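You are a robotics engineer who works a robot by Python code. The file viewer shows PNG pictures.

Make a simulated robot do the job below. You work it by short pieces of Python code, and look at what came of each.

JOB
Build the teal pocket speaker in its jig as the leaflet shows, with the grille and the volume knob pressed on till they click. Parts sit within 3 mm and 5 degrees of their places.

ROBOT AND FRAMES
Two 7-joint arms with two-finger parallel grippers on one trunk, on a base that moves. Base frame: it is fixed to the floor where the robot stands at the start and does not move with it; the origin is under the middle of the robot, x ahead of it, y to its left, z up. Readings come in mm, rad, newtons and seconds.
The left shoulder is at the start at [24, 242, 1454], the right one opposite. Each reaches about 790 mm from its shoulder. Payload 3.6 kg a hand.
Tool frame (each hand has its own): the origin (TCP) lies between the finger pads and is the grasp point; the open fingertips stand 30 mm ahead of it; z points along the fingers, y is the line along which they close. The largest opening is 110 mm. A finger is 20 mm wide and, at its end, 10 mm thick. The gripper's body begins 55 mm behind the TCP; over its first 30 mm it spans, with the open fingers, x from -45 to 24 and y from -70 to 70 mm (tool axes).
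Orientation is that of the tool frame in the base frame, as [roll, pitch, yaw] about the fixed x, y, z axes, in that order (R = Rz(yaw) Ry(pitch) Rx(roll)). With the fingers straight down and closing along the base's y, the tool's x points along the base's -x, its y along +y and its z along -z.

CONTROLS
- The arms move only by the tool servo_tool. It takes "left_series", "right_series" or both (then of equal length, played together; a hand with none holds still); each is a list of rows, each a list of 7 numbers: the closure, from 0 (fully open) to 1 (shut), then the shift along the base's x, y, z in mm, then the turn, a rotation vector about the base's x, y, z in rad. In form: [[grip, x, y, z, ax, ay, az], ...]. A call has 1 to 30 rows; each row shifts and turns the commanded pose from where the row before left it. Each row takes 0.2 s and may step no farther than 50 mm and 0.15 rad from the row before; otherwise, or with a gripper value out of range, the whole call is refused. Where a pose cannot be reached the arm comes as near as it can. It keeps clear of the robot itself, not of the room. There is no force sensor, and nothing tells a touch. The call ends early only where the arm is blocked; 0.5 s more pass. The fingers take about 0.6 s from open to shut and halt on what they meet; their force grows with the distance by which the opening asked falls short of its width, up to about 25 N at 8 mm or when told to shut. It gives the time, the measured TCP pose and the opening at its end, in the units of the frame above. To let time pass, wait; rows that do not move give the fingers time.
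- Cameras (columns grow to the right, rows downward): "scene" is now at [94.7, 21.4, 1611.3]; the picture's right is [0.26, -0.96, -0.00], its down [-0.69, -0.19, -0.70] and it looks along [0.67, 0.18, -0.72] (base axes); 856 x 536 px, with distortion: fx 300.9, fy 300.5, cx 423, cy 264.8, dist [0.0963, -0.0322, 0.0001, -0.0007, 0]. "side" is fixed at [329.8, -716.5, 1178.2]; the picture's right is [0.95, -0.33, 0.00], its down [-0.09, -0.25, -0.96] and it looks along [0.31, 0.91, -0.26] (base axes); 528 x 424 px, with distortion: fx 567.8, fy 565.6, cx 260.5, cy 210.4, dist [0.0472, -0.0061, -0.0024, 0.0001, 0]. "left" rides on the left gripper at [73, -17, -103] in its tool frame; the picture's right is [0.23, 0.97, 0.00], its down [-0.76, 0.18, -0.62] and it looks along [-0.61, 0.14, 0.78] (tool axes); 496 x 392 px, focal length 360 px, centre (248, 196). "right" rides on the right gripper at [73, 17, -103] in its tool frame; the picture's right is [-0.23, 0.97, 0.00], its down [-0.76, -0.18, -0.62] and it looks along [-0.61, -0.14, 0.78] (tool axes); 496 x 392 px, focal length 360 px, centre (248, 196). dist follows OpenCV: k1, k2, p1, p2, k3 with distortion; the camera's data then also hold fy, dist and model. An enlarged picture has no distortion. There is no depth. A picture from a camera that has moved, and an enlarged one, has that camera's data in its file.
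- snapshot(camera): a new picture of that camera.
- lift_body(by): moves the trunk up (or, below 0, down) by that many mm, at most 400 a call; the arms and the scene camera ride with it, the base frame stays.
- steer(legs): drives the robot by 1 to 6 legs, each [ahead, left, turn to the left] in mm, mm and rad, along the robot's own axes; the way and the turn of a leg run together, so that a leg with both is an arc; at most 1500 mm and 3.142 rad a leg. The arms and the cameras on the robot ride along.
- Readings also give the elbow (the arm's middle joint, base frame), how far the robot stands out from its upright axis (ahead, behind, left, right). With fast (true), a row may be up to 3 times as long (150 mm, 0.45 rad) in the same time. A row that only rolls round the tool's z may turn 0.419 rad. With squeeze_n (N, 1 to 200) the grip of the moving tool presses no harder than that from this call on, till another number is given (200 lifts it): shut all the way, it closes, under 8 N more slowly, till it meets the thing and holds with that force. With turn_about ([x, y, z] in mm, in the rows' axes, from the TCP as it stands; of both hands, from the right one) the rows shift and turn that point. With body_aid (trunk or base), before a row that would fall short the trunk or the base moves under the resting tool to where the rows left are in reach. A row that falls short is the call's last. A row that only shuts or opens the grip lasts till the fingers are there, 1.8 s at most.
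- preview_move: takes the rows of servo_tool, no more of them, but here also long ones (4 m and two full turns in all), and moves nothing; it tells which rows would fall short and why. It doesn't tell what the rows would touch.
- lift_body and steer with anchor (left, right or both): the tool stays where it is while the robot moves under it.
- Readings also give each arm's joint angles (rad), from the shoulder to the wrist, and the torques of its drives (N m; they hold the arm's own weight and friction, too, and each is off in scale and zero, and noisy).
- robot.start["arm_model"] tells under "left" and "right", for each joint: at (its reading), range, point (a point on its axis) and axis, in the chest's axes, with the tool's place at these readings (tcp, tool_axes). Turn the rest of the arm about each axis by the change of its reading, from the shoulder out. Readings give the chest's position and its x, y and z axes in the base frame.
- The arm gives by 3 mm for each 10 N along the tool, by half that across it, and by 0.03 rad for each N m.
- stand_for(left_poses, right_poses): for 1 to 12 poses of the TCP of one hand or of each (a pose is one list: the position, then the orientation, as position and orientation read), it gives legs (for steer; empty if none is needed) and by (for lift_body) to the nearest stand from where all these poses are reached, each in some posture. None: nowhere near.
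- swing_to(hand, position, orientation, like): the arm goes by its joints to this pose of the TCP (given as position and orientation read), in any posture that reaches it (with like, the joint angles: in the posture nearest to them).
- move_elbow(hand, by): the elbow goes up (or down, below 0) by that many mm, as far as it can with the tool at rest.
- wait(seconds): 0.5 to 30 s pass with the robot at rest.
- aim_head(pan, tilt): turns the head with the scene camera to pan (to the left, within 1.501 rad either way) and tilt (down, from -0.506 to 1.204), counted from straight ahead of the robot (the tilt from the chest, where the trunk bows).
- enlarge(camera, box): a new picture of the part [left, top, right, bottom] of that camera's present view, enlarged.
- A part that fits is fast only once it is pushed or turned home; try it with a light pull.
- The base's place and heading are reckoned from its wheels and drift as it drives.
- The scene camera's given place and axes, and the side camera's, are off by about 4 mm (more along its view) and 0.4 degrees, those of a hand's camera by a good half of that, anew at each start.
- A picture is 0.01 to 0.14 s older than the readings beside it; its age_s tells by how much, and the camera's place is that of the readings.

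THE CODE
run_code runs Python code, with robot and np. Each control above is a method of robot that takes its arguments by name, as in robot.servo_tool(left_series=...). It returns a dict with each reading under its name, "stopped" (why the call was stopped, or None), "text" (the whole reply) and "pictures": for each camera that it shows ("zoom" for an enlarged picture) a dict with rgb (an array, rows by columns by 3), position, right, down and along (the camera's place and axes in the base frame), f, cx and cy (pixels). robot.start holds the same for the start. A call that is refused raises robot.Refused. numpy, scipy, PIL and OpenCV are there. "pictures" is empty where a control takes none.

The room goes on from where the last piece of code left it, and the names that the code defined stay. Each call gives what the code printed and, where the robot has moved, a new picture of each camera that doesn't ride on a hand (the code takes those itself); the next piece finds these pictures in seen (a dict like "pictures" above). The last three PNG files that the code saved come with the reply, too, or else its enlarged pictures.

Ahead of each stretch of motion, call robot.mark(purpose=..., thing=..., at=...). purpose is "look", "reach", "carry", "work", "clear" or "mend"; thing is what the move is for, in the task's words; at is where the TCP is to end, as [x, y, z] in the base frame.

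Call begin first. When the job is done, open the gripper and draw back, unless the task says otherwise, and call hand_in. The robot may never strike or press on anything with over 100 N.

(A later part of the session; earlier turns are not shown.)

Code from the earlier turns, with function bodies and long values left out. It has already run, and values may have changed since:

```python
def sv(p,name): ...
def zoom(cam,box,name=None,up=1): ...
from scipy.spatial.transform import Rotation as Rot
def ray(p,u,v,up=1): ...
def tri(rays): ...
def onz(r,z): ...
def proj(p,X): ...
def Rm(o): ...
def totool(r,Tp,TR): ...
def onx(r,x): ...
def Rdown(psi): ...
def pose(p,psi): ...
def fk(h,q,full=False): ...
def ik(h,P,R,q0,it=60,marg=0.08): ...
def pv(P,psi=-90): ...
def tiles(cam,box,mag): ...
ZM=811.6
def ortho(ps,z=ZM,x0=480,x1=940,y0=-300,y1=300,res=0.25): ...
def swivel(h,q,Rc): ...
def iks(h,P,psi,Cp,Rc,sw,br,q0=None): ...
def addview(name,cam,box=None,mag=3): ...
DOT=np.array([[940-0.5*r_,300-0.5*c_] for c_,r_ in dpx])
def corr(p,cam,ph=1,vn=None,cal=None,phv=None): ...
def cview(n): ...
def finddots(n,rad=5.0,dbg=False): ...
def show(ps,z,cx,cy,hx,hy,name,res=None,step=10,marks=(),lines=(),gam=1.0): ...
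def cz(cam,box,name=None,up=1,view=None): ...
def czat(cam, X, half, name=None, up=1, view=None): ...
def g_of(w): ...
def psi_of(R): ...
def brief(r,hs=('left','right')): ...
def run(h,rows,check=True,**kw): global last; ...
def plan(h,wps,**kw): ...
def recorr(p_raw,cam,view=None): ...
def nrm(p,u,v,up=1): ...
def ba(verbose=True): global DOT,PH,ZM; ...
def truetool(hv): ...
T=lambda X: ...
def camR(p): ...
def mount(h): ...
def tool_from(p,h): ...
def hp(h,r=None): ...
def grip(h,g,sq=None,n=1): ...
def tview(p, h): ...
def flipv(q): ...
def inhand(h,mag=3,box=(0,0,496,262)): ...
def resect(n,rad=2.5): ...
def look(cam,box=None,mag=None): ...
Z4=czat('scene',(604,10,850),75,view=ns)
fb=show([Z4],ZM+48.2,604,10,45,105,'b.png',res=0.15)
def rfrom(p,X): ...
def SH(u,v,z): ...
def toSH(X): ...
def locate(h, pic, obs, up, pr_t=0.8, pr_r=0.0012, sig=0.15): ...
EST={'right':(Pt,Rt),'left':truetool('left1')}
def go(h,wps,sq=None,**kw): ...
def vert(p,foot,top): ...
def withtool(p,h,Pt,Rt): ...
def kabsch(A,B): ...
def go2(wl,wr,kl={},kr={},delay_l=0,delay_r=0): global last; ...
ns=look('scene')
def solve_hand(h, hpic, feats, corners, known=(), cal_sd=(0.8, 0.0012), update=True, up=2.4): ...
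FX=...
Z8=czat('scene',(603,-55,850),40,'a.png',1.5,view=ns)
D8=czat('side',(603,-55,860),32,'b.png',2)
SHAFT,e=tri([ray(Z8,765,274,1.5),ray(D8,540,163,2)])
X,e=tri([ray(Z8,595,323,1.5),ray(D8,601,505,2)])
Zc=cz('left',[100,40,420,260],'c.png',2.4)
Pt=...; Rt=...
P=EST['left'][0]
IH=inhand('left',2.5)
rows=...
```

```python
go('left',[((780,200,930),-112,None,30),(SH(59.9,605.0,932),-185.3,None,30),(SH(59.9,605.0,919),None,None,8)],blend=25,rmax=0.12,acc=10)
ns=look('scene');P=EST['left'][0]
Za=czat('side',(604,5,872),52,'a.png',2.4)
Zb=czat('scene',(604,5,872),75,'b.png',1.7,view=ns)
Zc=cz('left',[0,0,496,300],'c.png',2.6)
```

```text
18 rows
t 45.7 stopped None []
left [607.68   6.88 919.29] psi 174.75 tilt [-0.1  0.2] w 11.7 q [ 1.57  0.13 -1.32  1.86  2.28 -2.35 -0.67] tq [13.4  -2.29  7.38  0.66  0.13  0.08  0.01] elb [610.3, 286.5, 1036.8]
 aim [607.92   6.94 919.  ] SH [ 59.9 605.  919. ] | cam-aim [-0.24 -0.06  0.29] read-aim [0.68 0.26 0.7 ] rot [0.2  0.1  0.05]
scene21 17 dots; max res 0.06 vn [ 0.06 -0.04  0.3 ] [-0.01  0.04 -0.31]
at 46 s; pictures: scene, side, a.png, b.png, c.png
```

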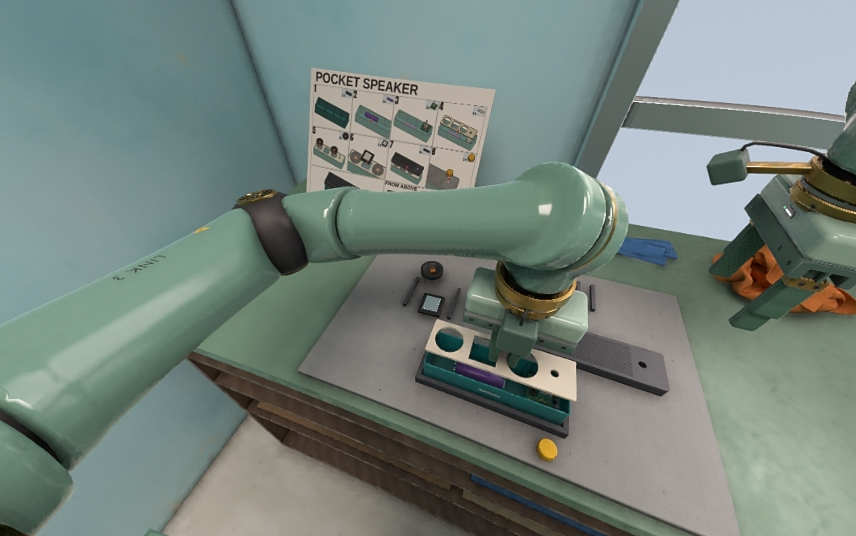

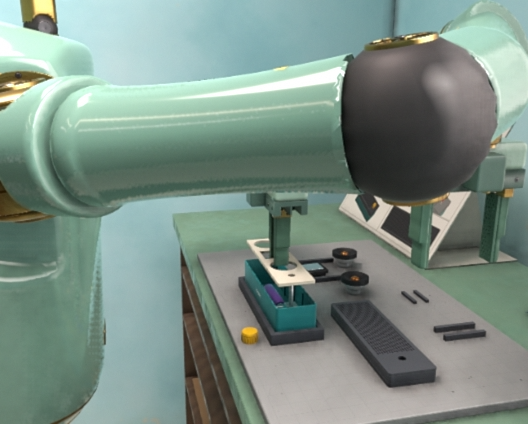

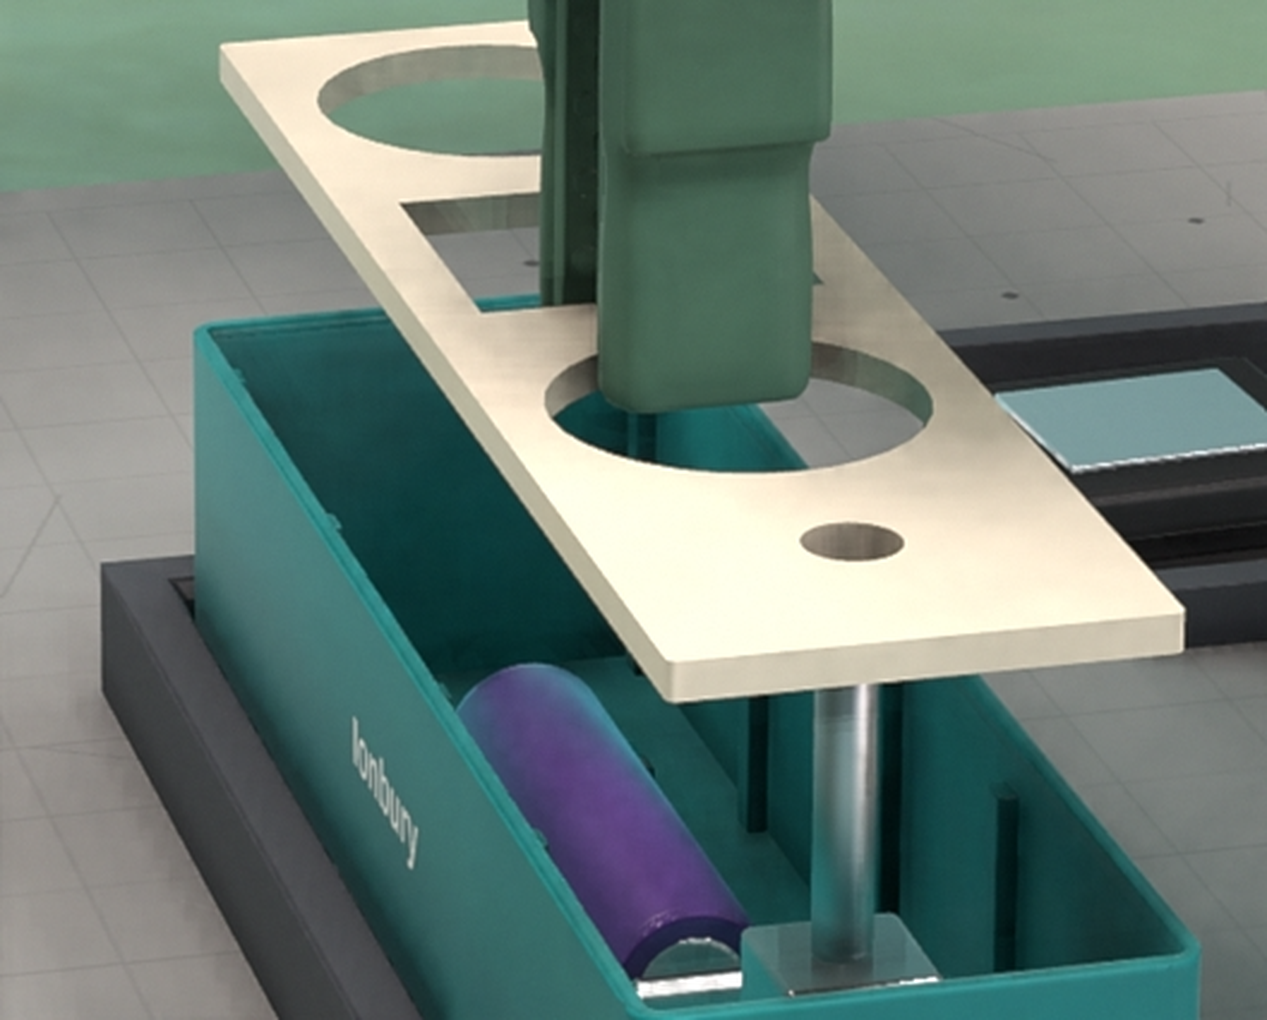

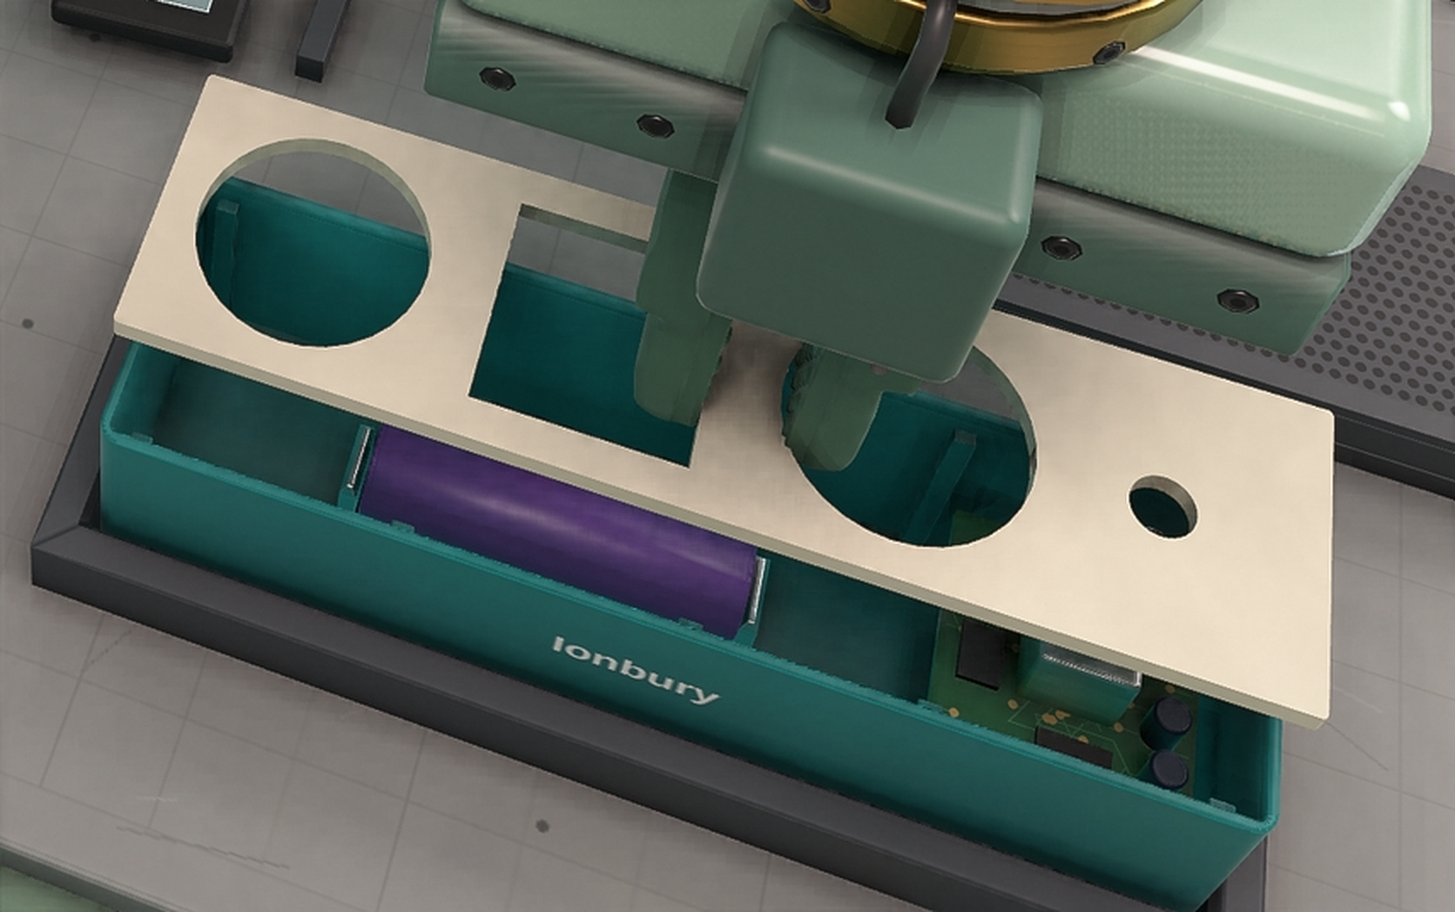

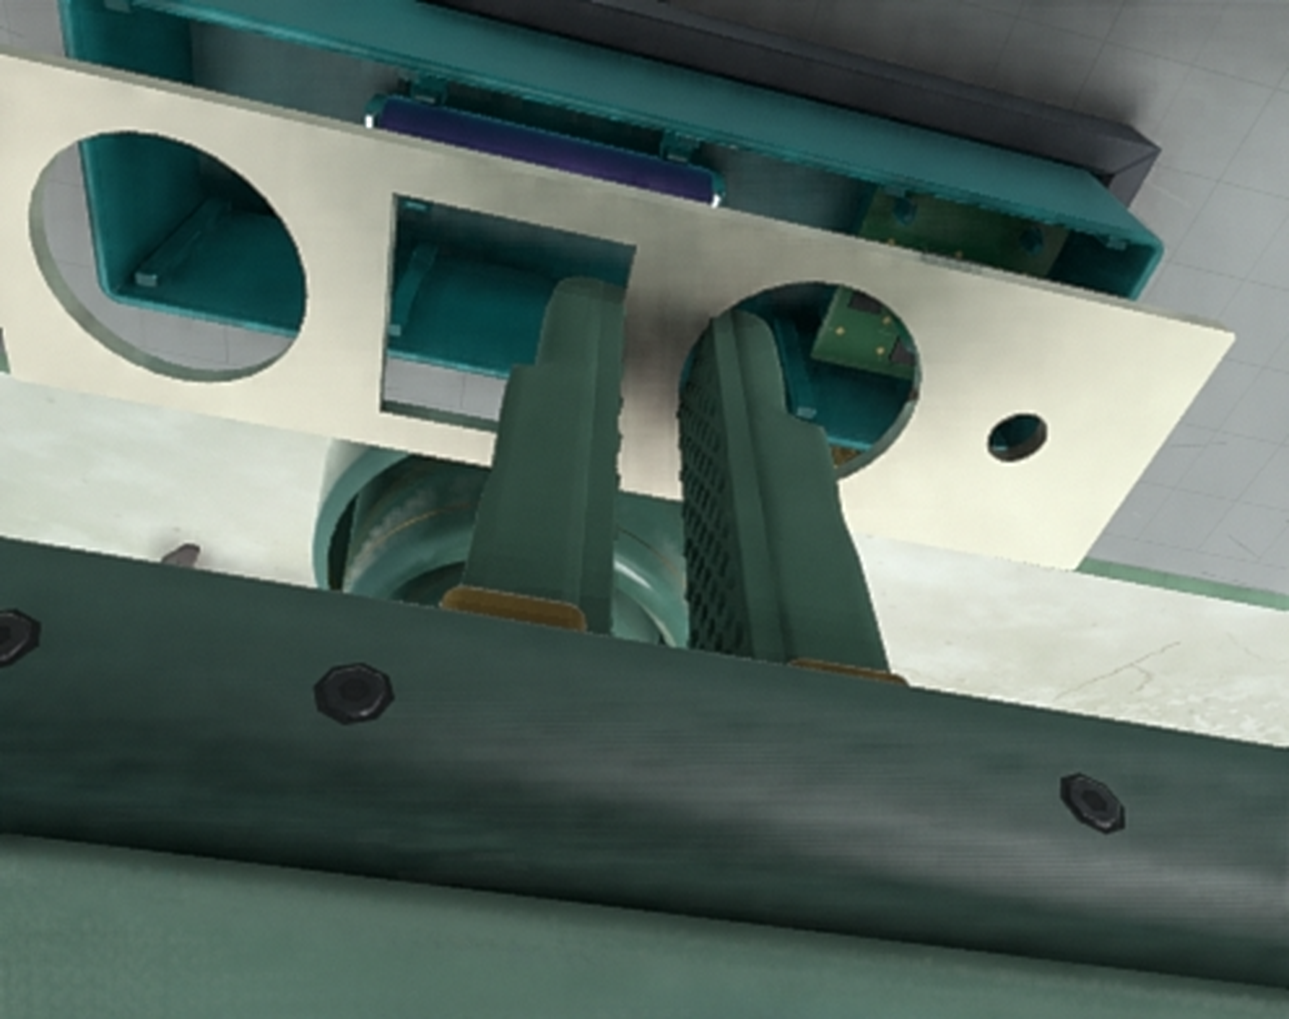

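```python
bf={'hole':[(Za,852,542,2.4),(Zb,1163,507,1.7)],'sq nl':[(Za,400,204,2.4),(Zb,469,396,1.7)],'sq nr':[(Za,482,313,2.4),(Zb,689,467,1.7)],'nl':[(Za,219,45,2.4),(Zb,113,321,1.7)],'nr':[(Za,671,663,2.4),(Zb,1329,718,1.7)],'fr':[(Za,1186,609,2.4),(Zb,1334,411,1.7)]}
for k,v in bf.items(): X,e=tri([ray(*a) for a in v]);print(k,toSH(X),e)
# shell: rib tops and rim, in the shell frame
sc2=cview('scene11')
ribs={'r1 far':(117,85),'r5 far':(1270,189),'r1 near':(90,389),'r5 near':(1243,492)}
for k,v in ribs.items(): print(k,toSH(onz(rfrom(Z4,fb(*v)),854.5)))
def shortho(ps,z,u0,u1,v0,v1,res,name,lines=(),circ=(),gam=1.):
    Z=Rot.from_euler('z',5.0,degrees=True).as_matrix();qs=[]
    for p in ps:
        q=dict(p)
        for k in('position','right','down','along'): q[k]=Z@np.array(p[k])
        qs.append(q)
    return show(qs,z,(v0+v1)/2,(u0+u1)/2,(v1-v0)/2,(u1-u0)/2,name,res=res,lines=lines,marks=circ,gam=gam)
f_=shortho([Z4],859,-35,166,570,640,0.14,'a.png',lines=[[(579.7,-26.4),(629.7,-26.4),(629.7,157.6),(579.7,157.6)]])
```

```text
hole [ -1.65 605.77 892.03] [0.0, 0.0]
sq nl [101.38 587.28 892.19] [0.1, 0.1]
sq nr [ 66.9  587.37 892.23] [0.1, 0.1]
nl [158.01 580.31 892.32] [0.0, 0.0]
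nr [-25.83 581.18 892.03] [0.1, 0.1]
fr [-25.55 630.83 892.31] [0.1, 0.1]
r1 far [153.22 627.99 854.5 ]
r5 far [-22.39 627.51 854.5 ]
r1 near [153.29 581.69 854.5 ]
r5 near [-22.32 581.37 854.5 ]
a.png x=640.00-0.1400*row, y=166.00-0.1400*col
at 46 s; pictures: a.png
```

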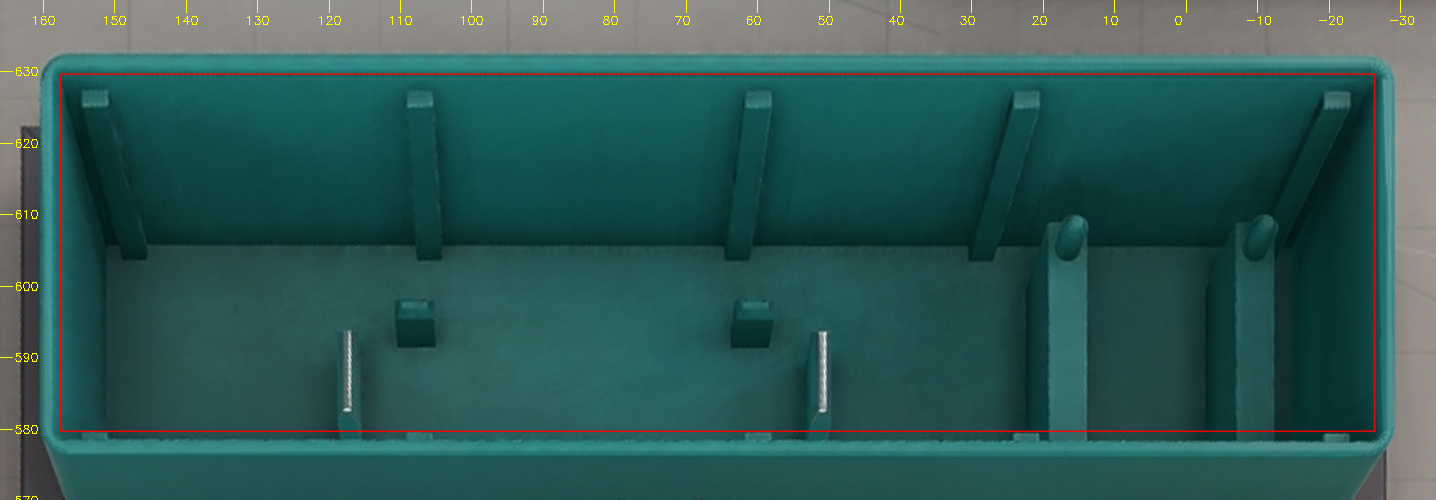

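```python
P,R=EST['left'];R2=Rot.from_euler('z',-0.3,degrees=True).as_matrix()@R
P2=P+SH(-0.7,-0.95,0)
go('left',[(P2+[0,0,-4],R2,None,4),(P2+[0,0,-26.7],None,None,7)])
ns=look('scene');P=EST['left'][0]
Za=czat('side',(604,5,860),52,'a.png',2.4)
Zb=czat('scene',(604,5,862),75,'b.png',1.7,view=ns)
```

```text
5 rows
t 47.7 stopped None []
left [605.93   7.72 893.15] psi 174.26 tilt [-0.13  0.14] w 11.7 q [ 1.5   0.13 -1.33  1.86  2.19 -2.34 -0.71] tq [13.16 -2.96  7.12  0.56  0.19  0.09  0.01] elb [606.4, 285.5, 1014.7]
 aim [606.91   6.33 892.3 ] SH [ 59.2  604.05 892.3 ] | cam-aim [-0.98  1.39  0.85] read-aim [-1.61  0.77  1.1 ] rot [ 0.14  0.13 -0.14]
scene22 14 dots; max res 0.07 vn [0.17 0.   0.15] [ 0.02  0.03 -0.19]
at 48 s; pictures: scene, side, a.png, b.png
```

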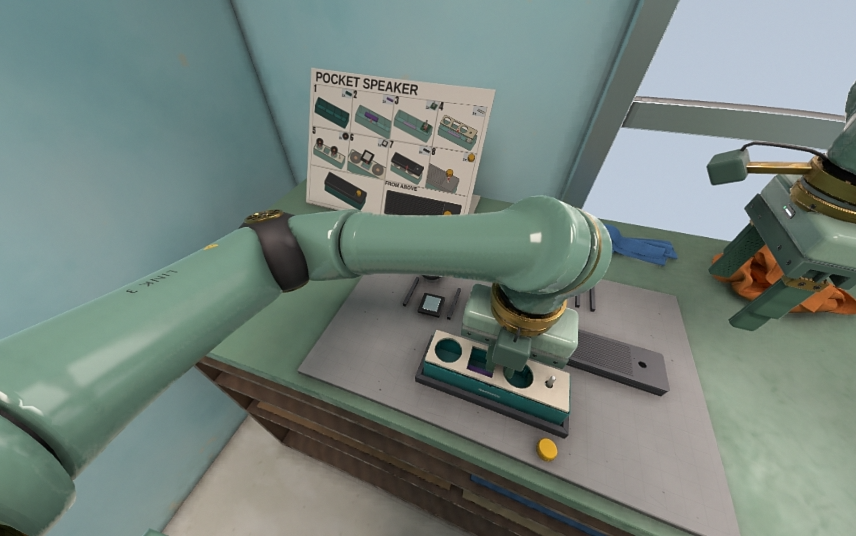

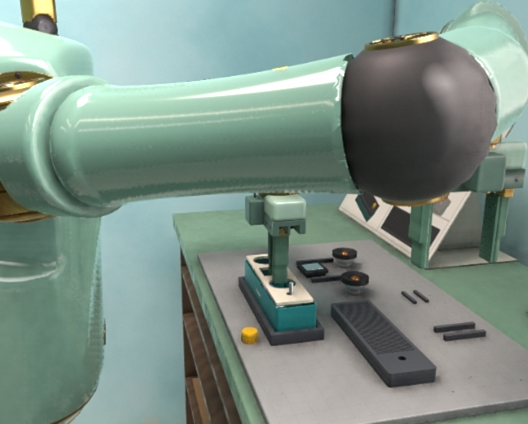

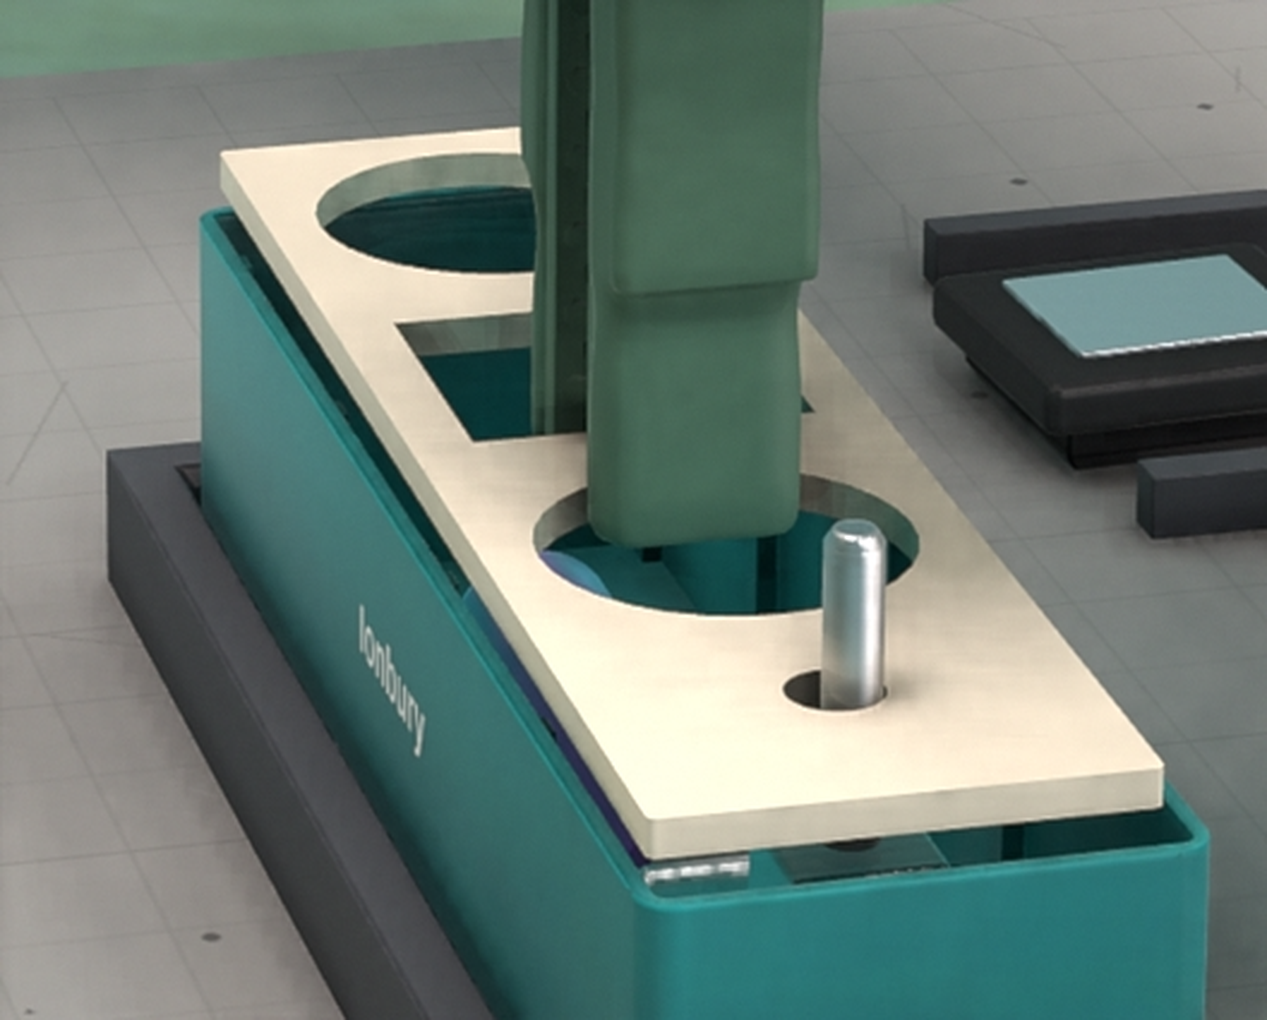

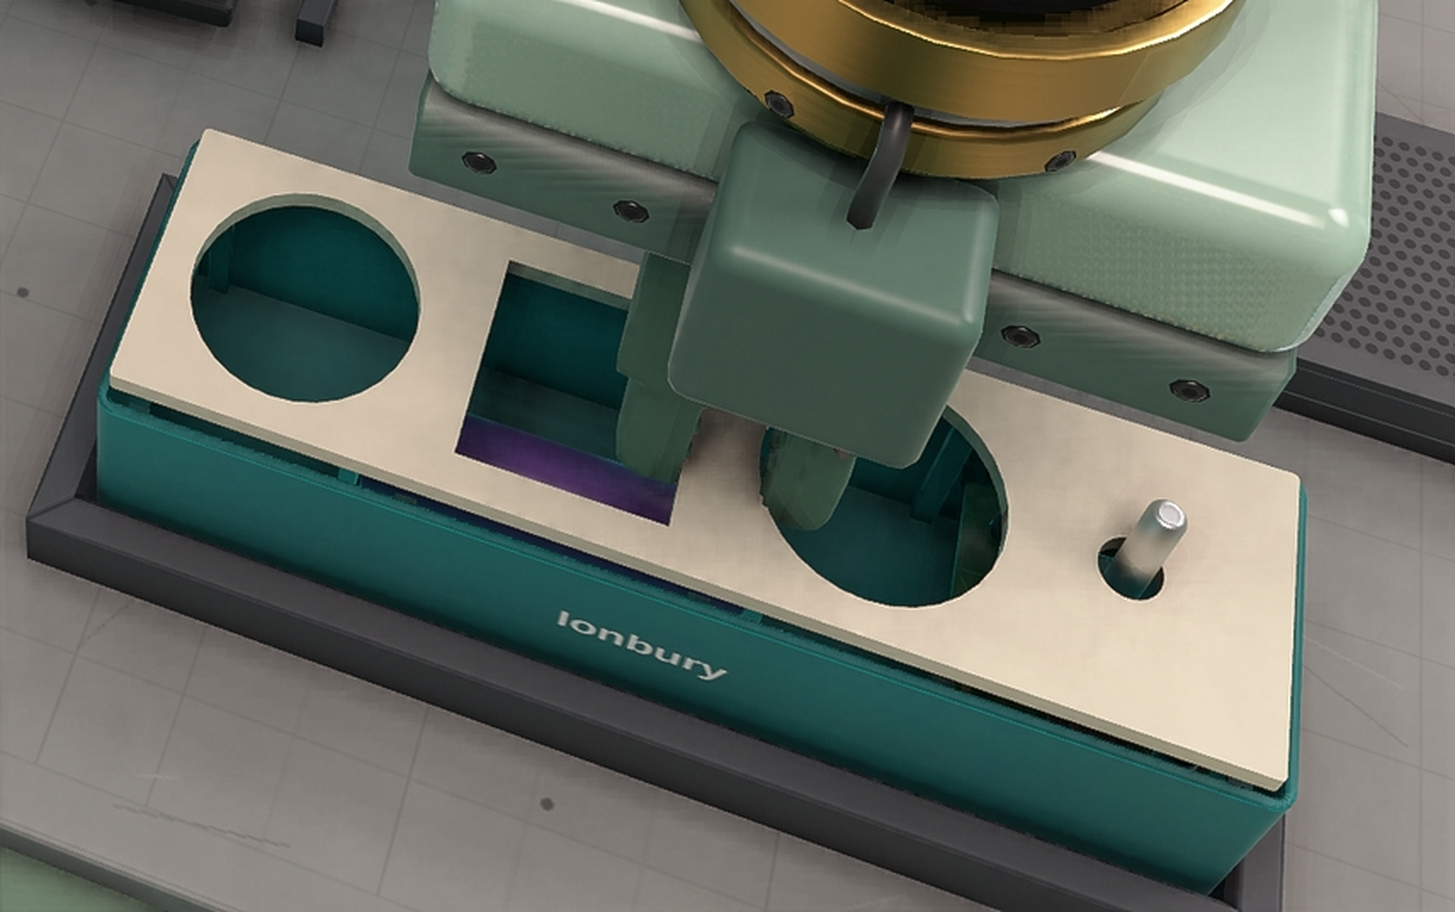

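```python
bf={'hole':[(Za,835,690,2.4),(Zb,1131,568,1.7)],'sq nl':[(Za,393,323,2.4),(Zb,455,452,1.7)],'sq nr':[(Za,474,441,2.4),(Zb,668,525,1.7)],'nl':[(Za,219,152,2.4),(Zb,108,377,1.7)],'nr':[(Za,650,821,2.4),(Zb,1286,781,1.7)],'fr':[(Za,1165,766,2.4),(Zb,1300,476,1.7)],'shaft':[(Za,855,527,2.4),(Zb,1170,513,1.7)]}
for k,v in bf.items(): X,e=tri([ray(*a) for a in v]);print(k,toSH(X),e)
```

```text
hole [ -2.2  603.59 865.85] [0.1, 0.1]
sq nl [101.09 585.78 866.14] [0.1, 0.1]
sq nr [ 66.65 585.73 866.04] [0.0, 0.0]
nl [157.77 579.22 866.02] [0.2, 0.2]
nr [-26.   578.63 865.62] [0.1, 0.1]
fr [-26.36 628.29 865.86] [0.0, 0.0]
shaft [ -3.04 605.08 882.74] [0.1, 0.1]
at 48 s; pictures: none, as the robot has not moved
```

```python
P,R=EST['left'];P2=P+SH(-0.3,0.8,0)
rows=[[1.0,*SH(-0.3,0.8,-1.0),0,0,0],[1.0,0,0,-1.5,0,0,0],[1.0,0,0,-2,0,0,0],[1.0,0,0,-2,0,0,0],[1.0,0,0,-1.2,0,0,0]]
def rel(h,rows,**kw):
    rows=[[float(a) for a in r_] for r_ in rows];r=run(h,rows,check=False,**kw);P,R=EST[h]
    for w_ in rows: P=P+w_[1:4];R=Rot.from_rotvec(w_[4:]).as_matrix()@R
    EST[h]=(P,R);Pg,Rg=hp(h);print(' aim',P,'SH',toSH(P),'| cam-aim',Pg-P,'read-aim',np.array(r[h+'_position'])-P,'rot',np.degrees(Rot.from_matrix(Rg@R.T).as_rotvec()));return r
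rel('left',rows)
ns=look('scene')
Za=czat('side',(604,5,860),52,'a.png',2.4)
Zb=czat('scene',(604,5,862),75,'b.png',1.7,view=ns)
```

```text
t 48.9 stopped None []
left [606.93   6.36 885.81] psi 174.32 tilt [-0.02  0.1 ] w 11.7 q [ 1.48  0.13 -1.33  1.86  2.17 -2.33 -0.72] tq [12.62 -3.34  6.45  1.19  0.38  0.19 -0.1 ] elb [603.3, 287.1, 1008.5]
 aim [607.68   5.96 884.6 ] SH [ 58.9  604.85 884.6 ] | cam-aim [-0.75  0.4   1.21] read-aim [-1.88  1.24  0.8 ] rot [ 0.1   0.02 -0.08]
scene23 14 dots; max res 0.08 vn [ 0.4  -0.12  0.33] [-0.13 -0.08 -0.05]
at 49 s; pictures: scene, side, a.png, b.png
```

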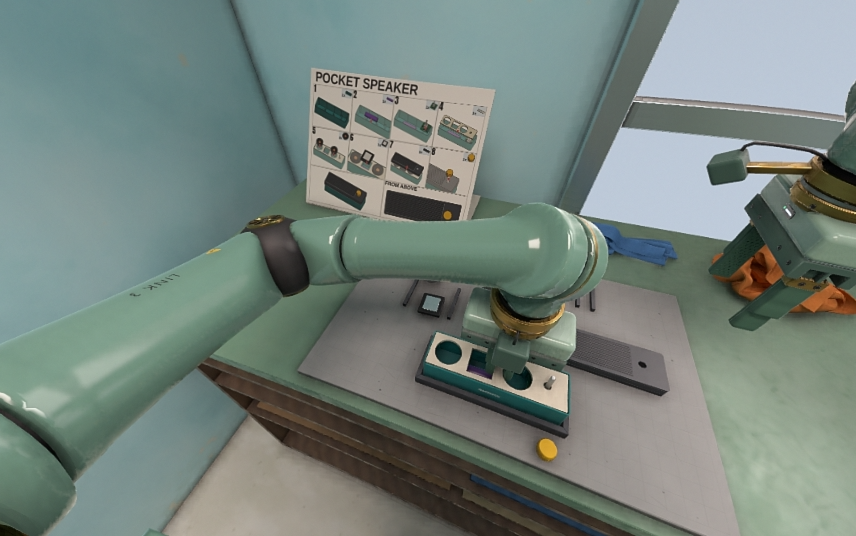

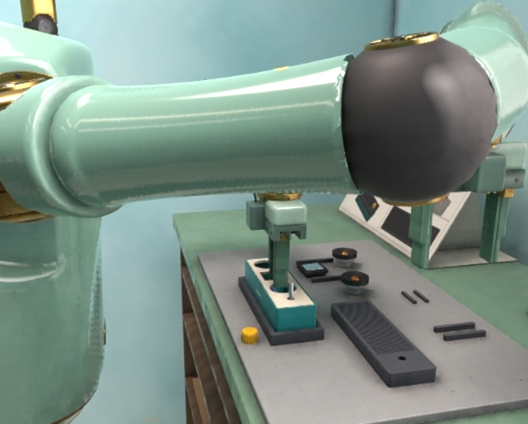

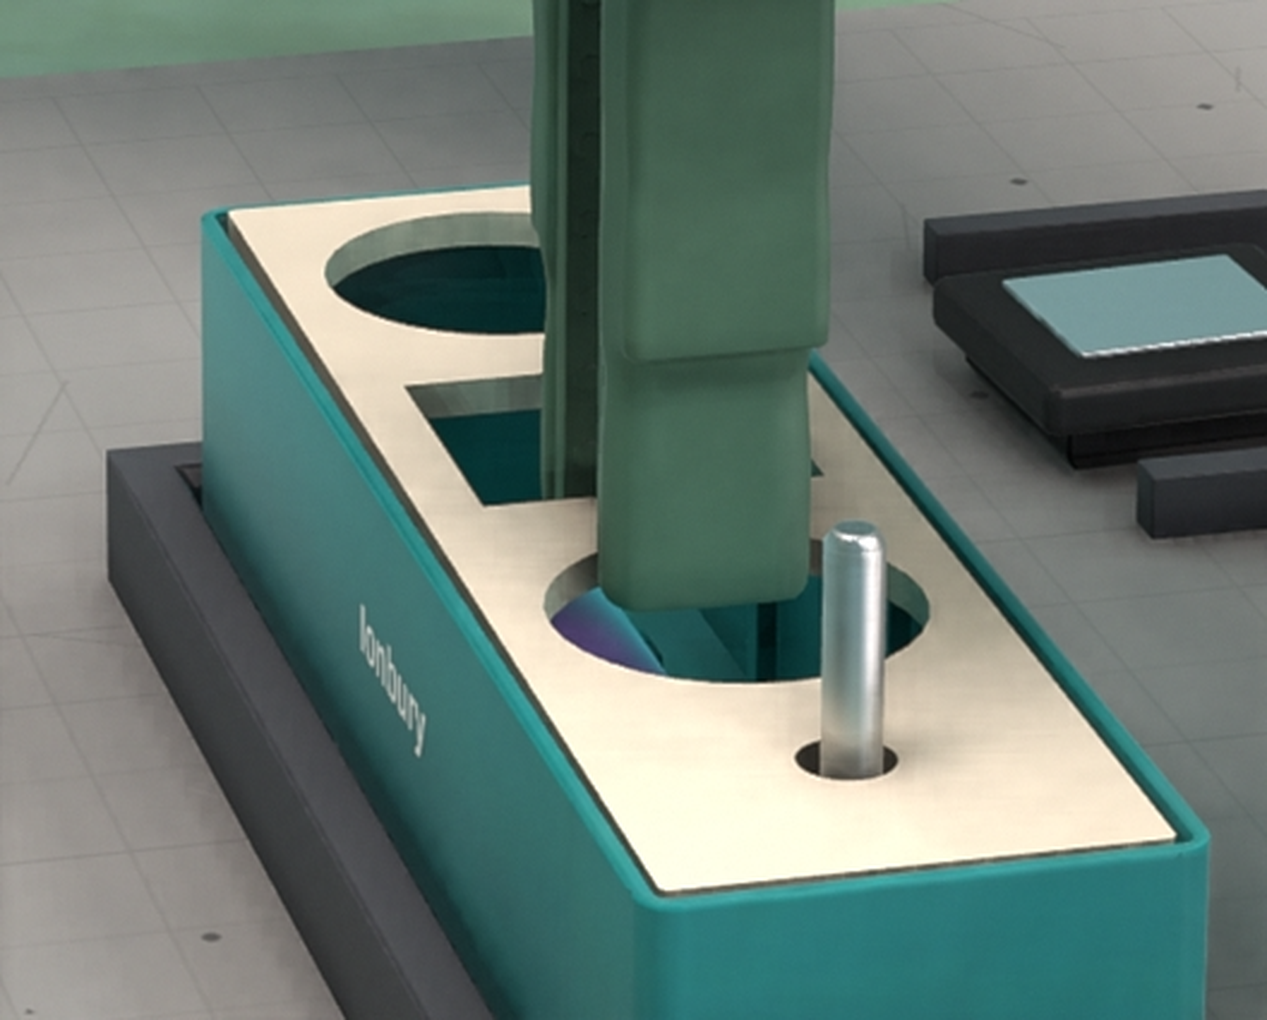

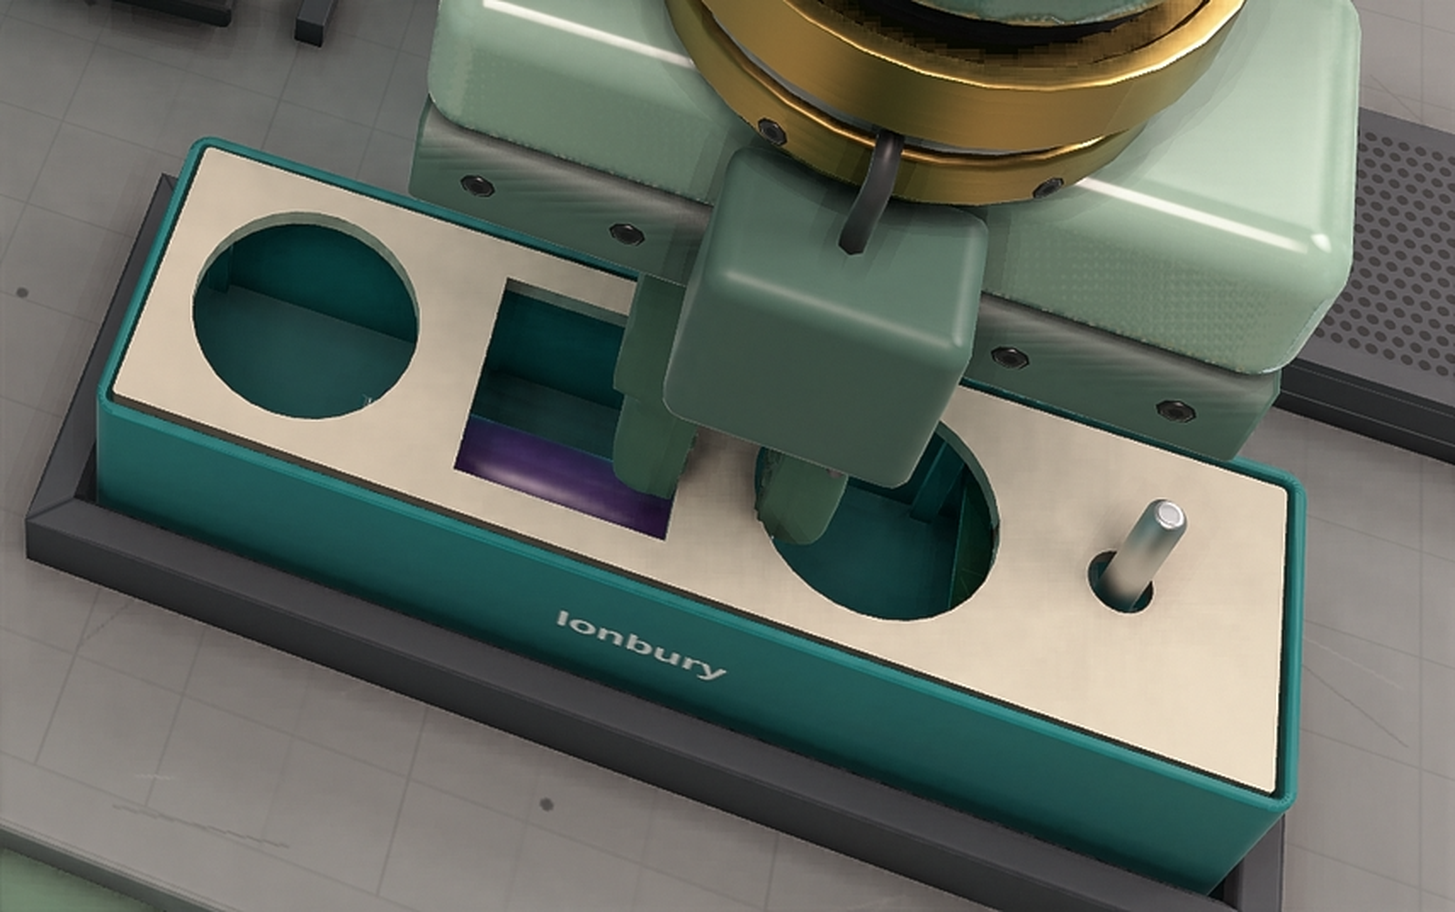

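```python
D9=czat('side',(745,95,826),50,'b.png',2.6)
fd=show(cview('scene20'),ZM+27,765,88,50,85,'a.png',res=0.125,gam=0.7)
fr_=show(cview('scene20'),ZM+13,712,127,32,36,'c.png',res=0.07,gam=0.6)
```

```text
a.png x=815.00-0.1250*row, y=173.00-0.1250*col
c.png x=744.00-0.0700*row, y=163.00-0.0700*col
at 49 s; pictures: b.png, a.png, c.png
```

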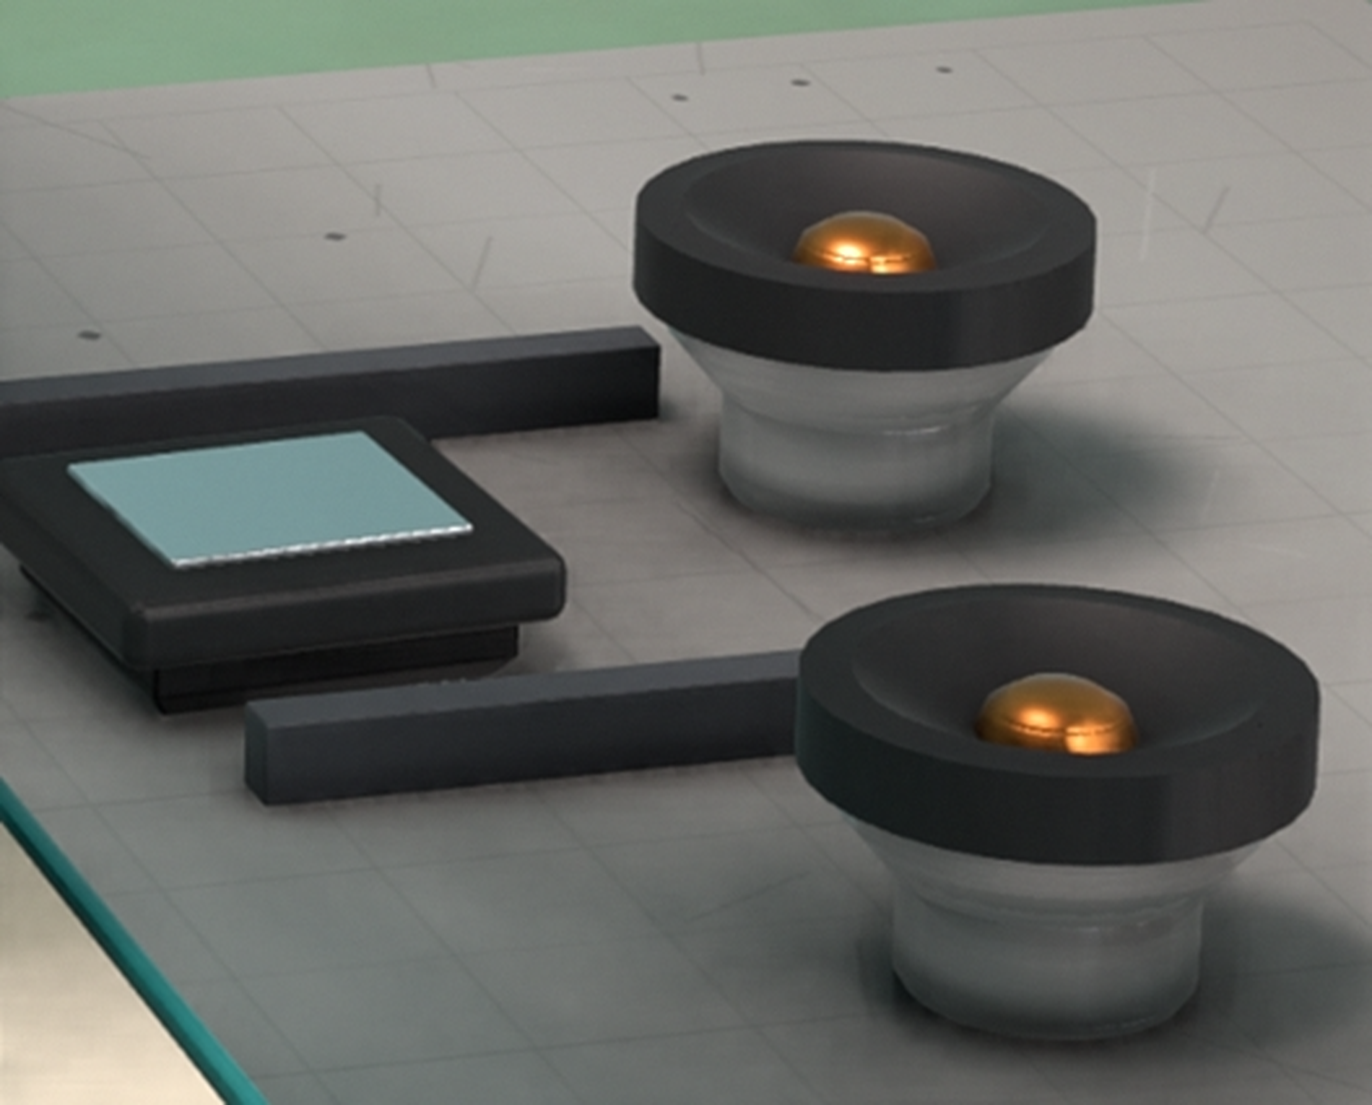

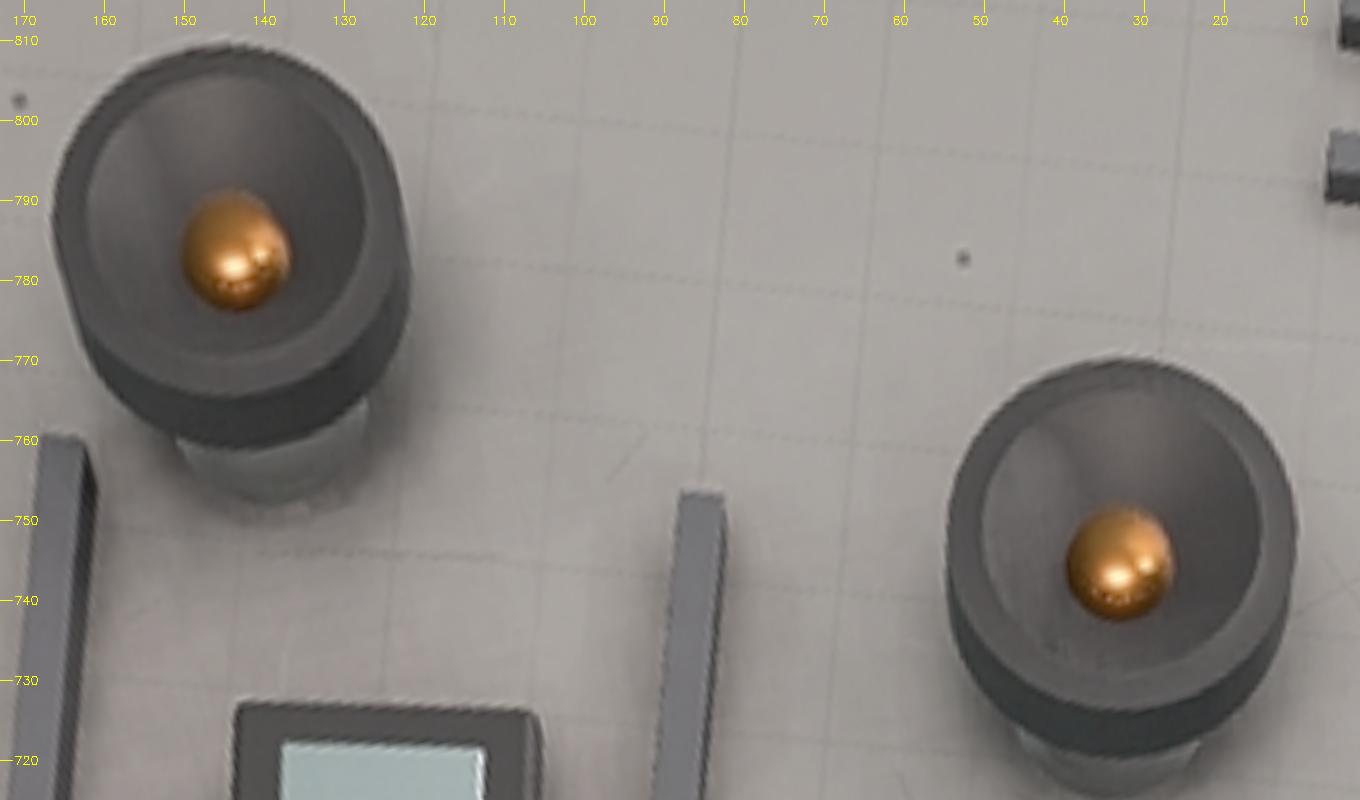

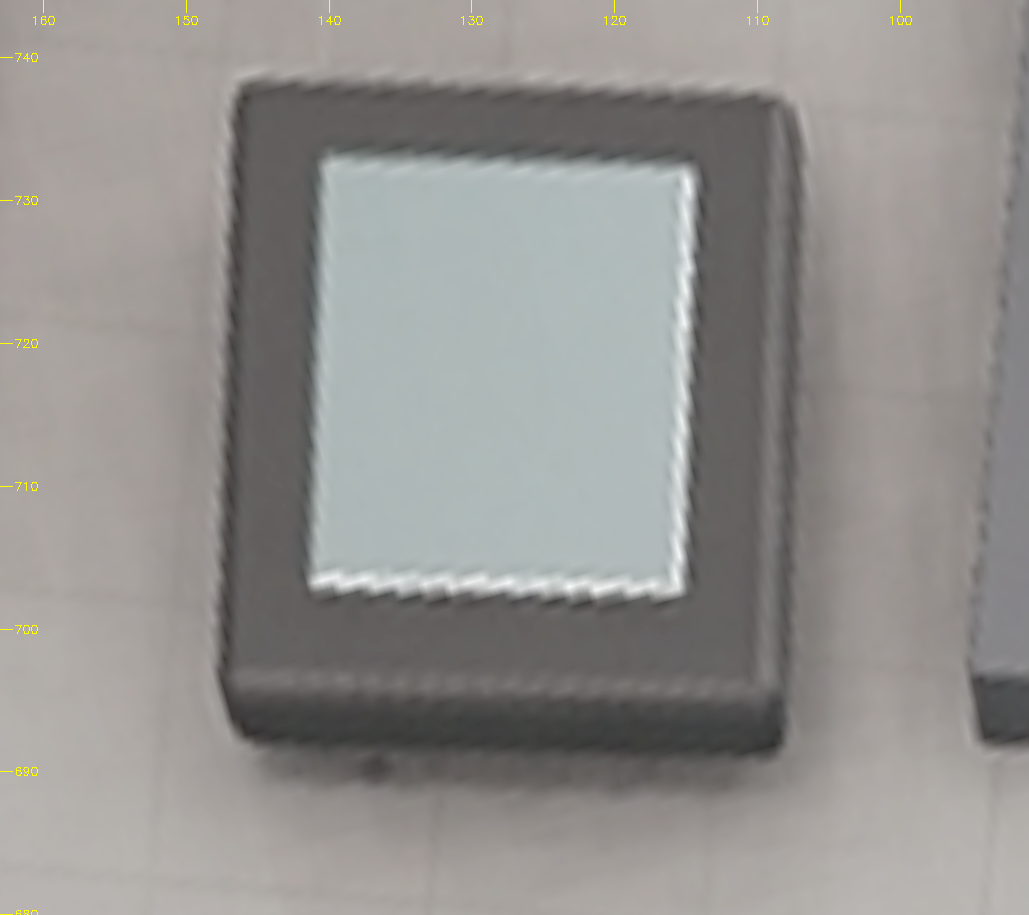

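```python
s20=cview('scene20')[0]
DR=[]
for c_s,c_d,bot in (((228,219),(866,216),(866,371,292)),((1122,533),(1058,680),(1058,864,776))):
    X,e=tri([rfrom(s20,fd(*c_s)),ray(D9,*c_d,2.6)]);DR.append(X)
    o,d=ray(D9,bot[0],bot[1],2.6);dh=d[:2]/np.linalg.norm(d[:2]);Fn=np.r_[X[:2]-22*dh,0]
    zz=[]
    for vv in bot[1:]:
        o,d=ray(D9,bot[0],vv,2.6);t=((Fn-o)[:2]@d[:2])/(d[:2]@d[:2]);zz.append((o+t*d)[2]-ZM)
    print(X,'h %.2f'%(X[2]-ZM),e,'flange bottom, top',zz)
RC=[]
for a,b in (((324,153),(362,432)),((699,168),(473,526)),((685,597),(175,564)),((309,580),(68,465))):
    X,e=tri([rfrom(s20,fr_(*a)),ray(D9,*b,2.6)]);RC.append(X);print(X,'h %.2f'%(X[2]-ZM),e)
RC=np.array(RC);RAD=RC.mean(0);d=(RC[0]+RC[1]-RC[2]-RC[3])/2;d2=(RC[0]+RC[3]-RC[2]-RC[1])/2
print(RAD,np.degrees(np.arctan2(d[1],d[0])),np.degrees(np.arctan2(d2[1],d2[0]))-90,np.linalg.norm(d),np.linalg.norm(d2))
e1=d/np.linalg.norm(d);e2=d2/np.linalg.norm(d2)
def onplane(r,X,n): o,d=r;return o+d*((X-o)@n)/(d@n)
for nm,off,uvs in (('flange',19.3,[(350,585),(350,643),(566,580),(122,640)]),('spigot',16.8,[(159,672),(160,714),(518,630),(518,660)])):
    for uv in uvs:
        X=onplane(ray(D9,*uv,2.6),RAD-off*e2,e2);print(nm,uv,'along %.2f h %.2f'%((X-RAD)@e1,X[2]-ZM))
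```

```text
[786.78 144.34 838.55] h 27.76 [0.1, 0.1] flange bottom, top [np.float64(19.96814204298414), np.float64(27.820565488926604)]
[747.62  32.81 838.54] h 27.75 [0.1, 0.1] flange bottom, top [np.float64(20.051455063609524), np.float64(27.88611968429302)]
[732.46 140.16 824.63] h 13.84 [0.1, 0.1]
[731.48 113.94 824.8 ] h 14.01 [0.0, 0.0]
[702.03 114.97 824.32] h 13.53 [0.2, 0.2]
[702.82 141.23 824.52] h 13.73 [0.0, 0.0]
[717.2  127.57 824.57] -2.040280832947427 -1.9401775559526726 29.56400701957907 26.25542769682985
flange (350, 585) along 0.07 h 12.22
flange (350, 643) along 0.19 h 6.55
flange (566, 580) along 21.45 h 10.26
flange (122, 640) along -22.11 h 9.43
spigot (159, 672) along -17.47 h 4.82
spigot (160, 714) along -17.31 h 0.70
spigot (518, 630) along 17.90 h 4.81
spigot (518, 660) along 17.97 h 1.85
at 49 s; pictures: none, as the robot has not moved
```

```python
robot.mark(purpose='clear',thing='the baffle plate',at=list(SH(59,605,925)))
grip('left',g_of(24))
robot.mark(purpose='reach',thing='the first speaker driver',at=[786.8,144.3,863.3])
P,R=EST['left'];EST['left']=(P+[-0.4,0.3,0.8],R)
P=EST['left'][0]
go('left',[((P[0],P[1],922),None,None,20),((786.8,144.3,915),-95,g_of(56)),((786.8,144.3,862.9),None,None,14)],blend=16)
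nl=look('left');ns=look('scene');P=EST['left'][0]
Za=czat('side',P+[0,0,-30],30,'a.png',2)
Zb=czat('scene',(606,15,859),70,view=ns)
fs=shortho([Zb],858.5,-35,166,570,640,0.14,'b.png')
IH=inhand('left',2,(100,60,400,240))
f1=show(IH,-(P[2]-ZM-27.8),0,0,35,50,'c.png',res=0.1,marks=[(0,0,22)])
```

```text
t 49.6 stopped None []
left [606.73   6.76 885.49] psi 174.32 tilt [-0.08  0.1 ] w 23.5 q [ 1.48  0.13 -1.33  1.86  2.17 -2.33 -0.72] tq [12.99 -2.29  7.31  1.18  0.16  0.04 -0.07] elb [604.8, 288.7, 1007.5]
19 rows
t 53.8 stopped None []
left [786.8  144.83 861.77] psi -95.03 tilt [-0.25 -0.09] w 56.0 q [ 1.58  0.38 -1.37  1.37  2.02 -2.01 -0.02] tq [16.12 -0.6   7.18  0.95  0.11  0.14 -0.02] elb [599.4, 364.2, 1036.9]
 aim [786.8 144.3 862.9] SH [212.33 771.23 862.9 ] | cam-aim [-0.    0.53 -1.13] read-aim [-1.4  0.5 -1.2] rot [-0.09  0.25 -0.03]
left24 1 dots; max res 0.01 vn [-0.11  0.4   0.19] [-0.38 -0.15  0.06]
  true tool [786.74 144.35 861.9 ] psi -95.04 tilt [-0.26 -0.11]  given [786.8  144.83 861.77]
scene25 20 dots; max res 0.07 vn [ 0.17 -0.01  0.26] [ 0.1  -0.02 -0.2 ]
b.png x=640.00-0.1400*row, y=166.00-0.1400*col
c.png x=35.00-0.1000*row, y=50.00-0.1000*col
at 54 s; pictures: scene, side, a.png, b.png, c.png
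```

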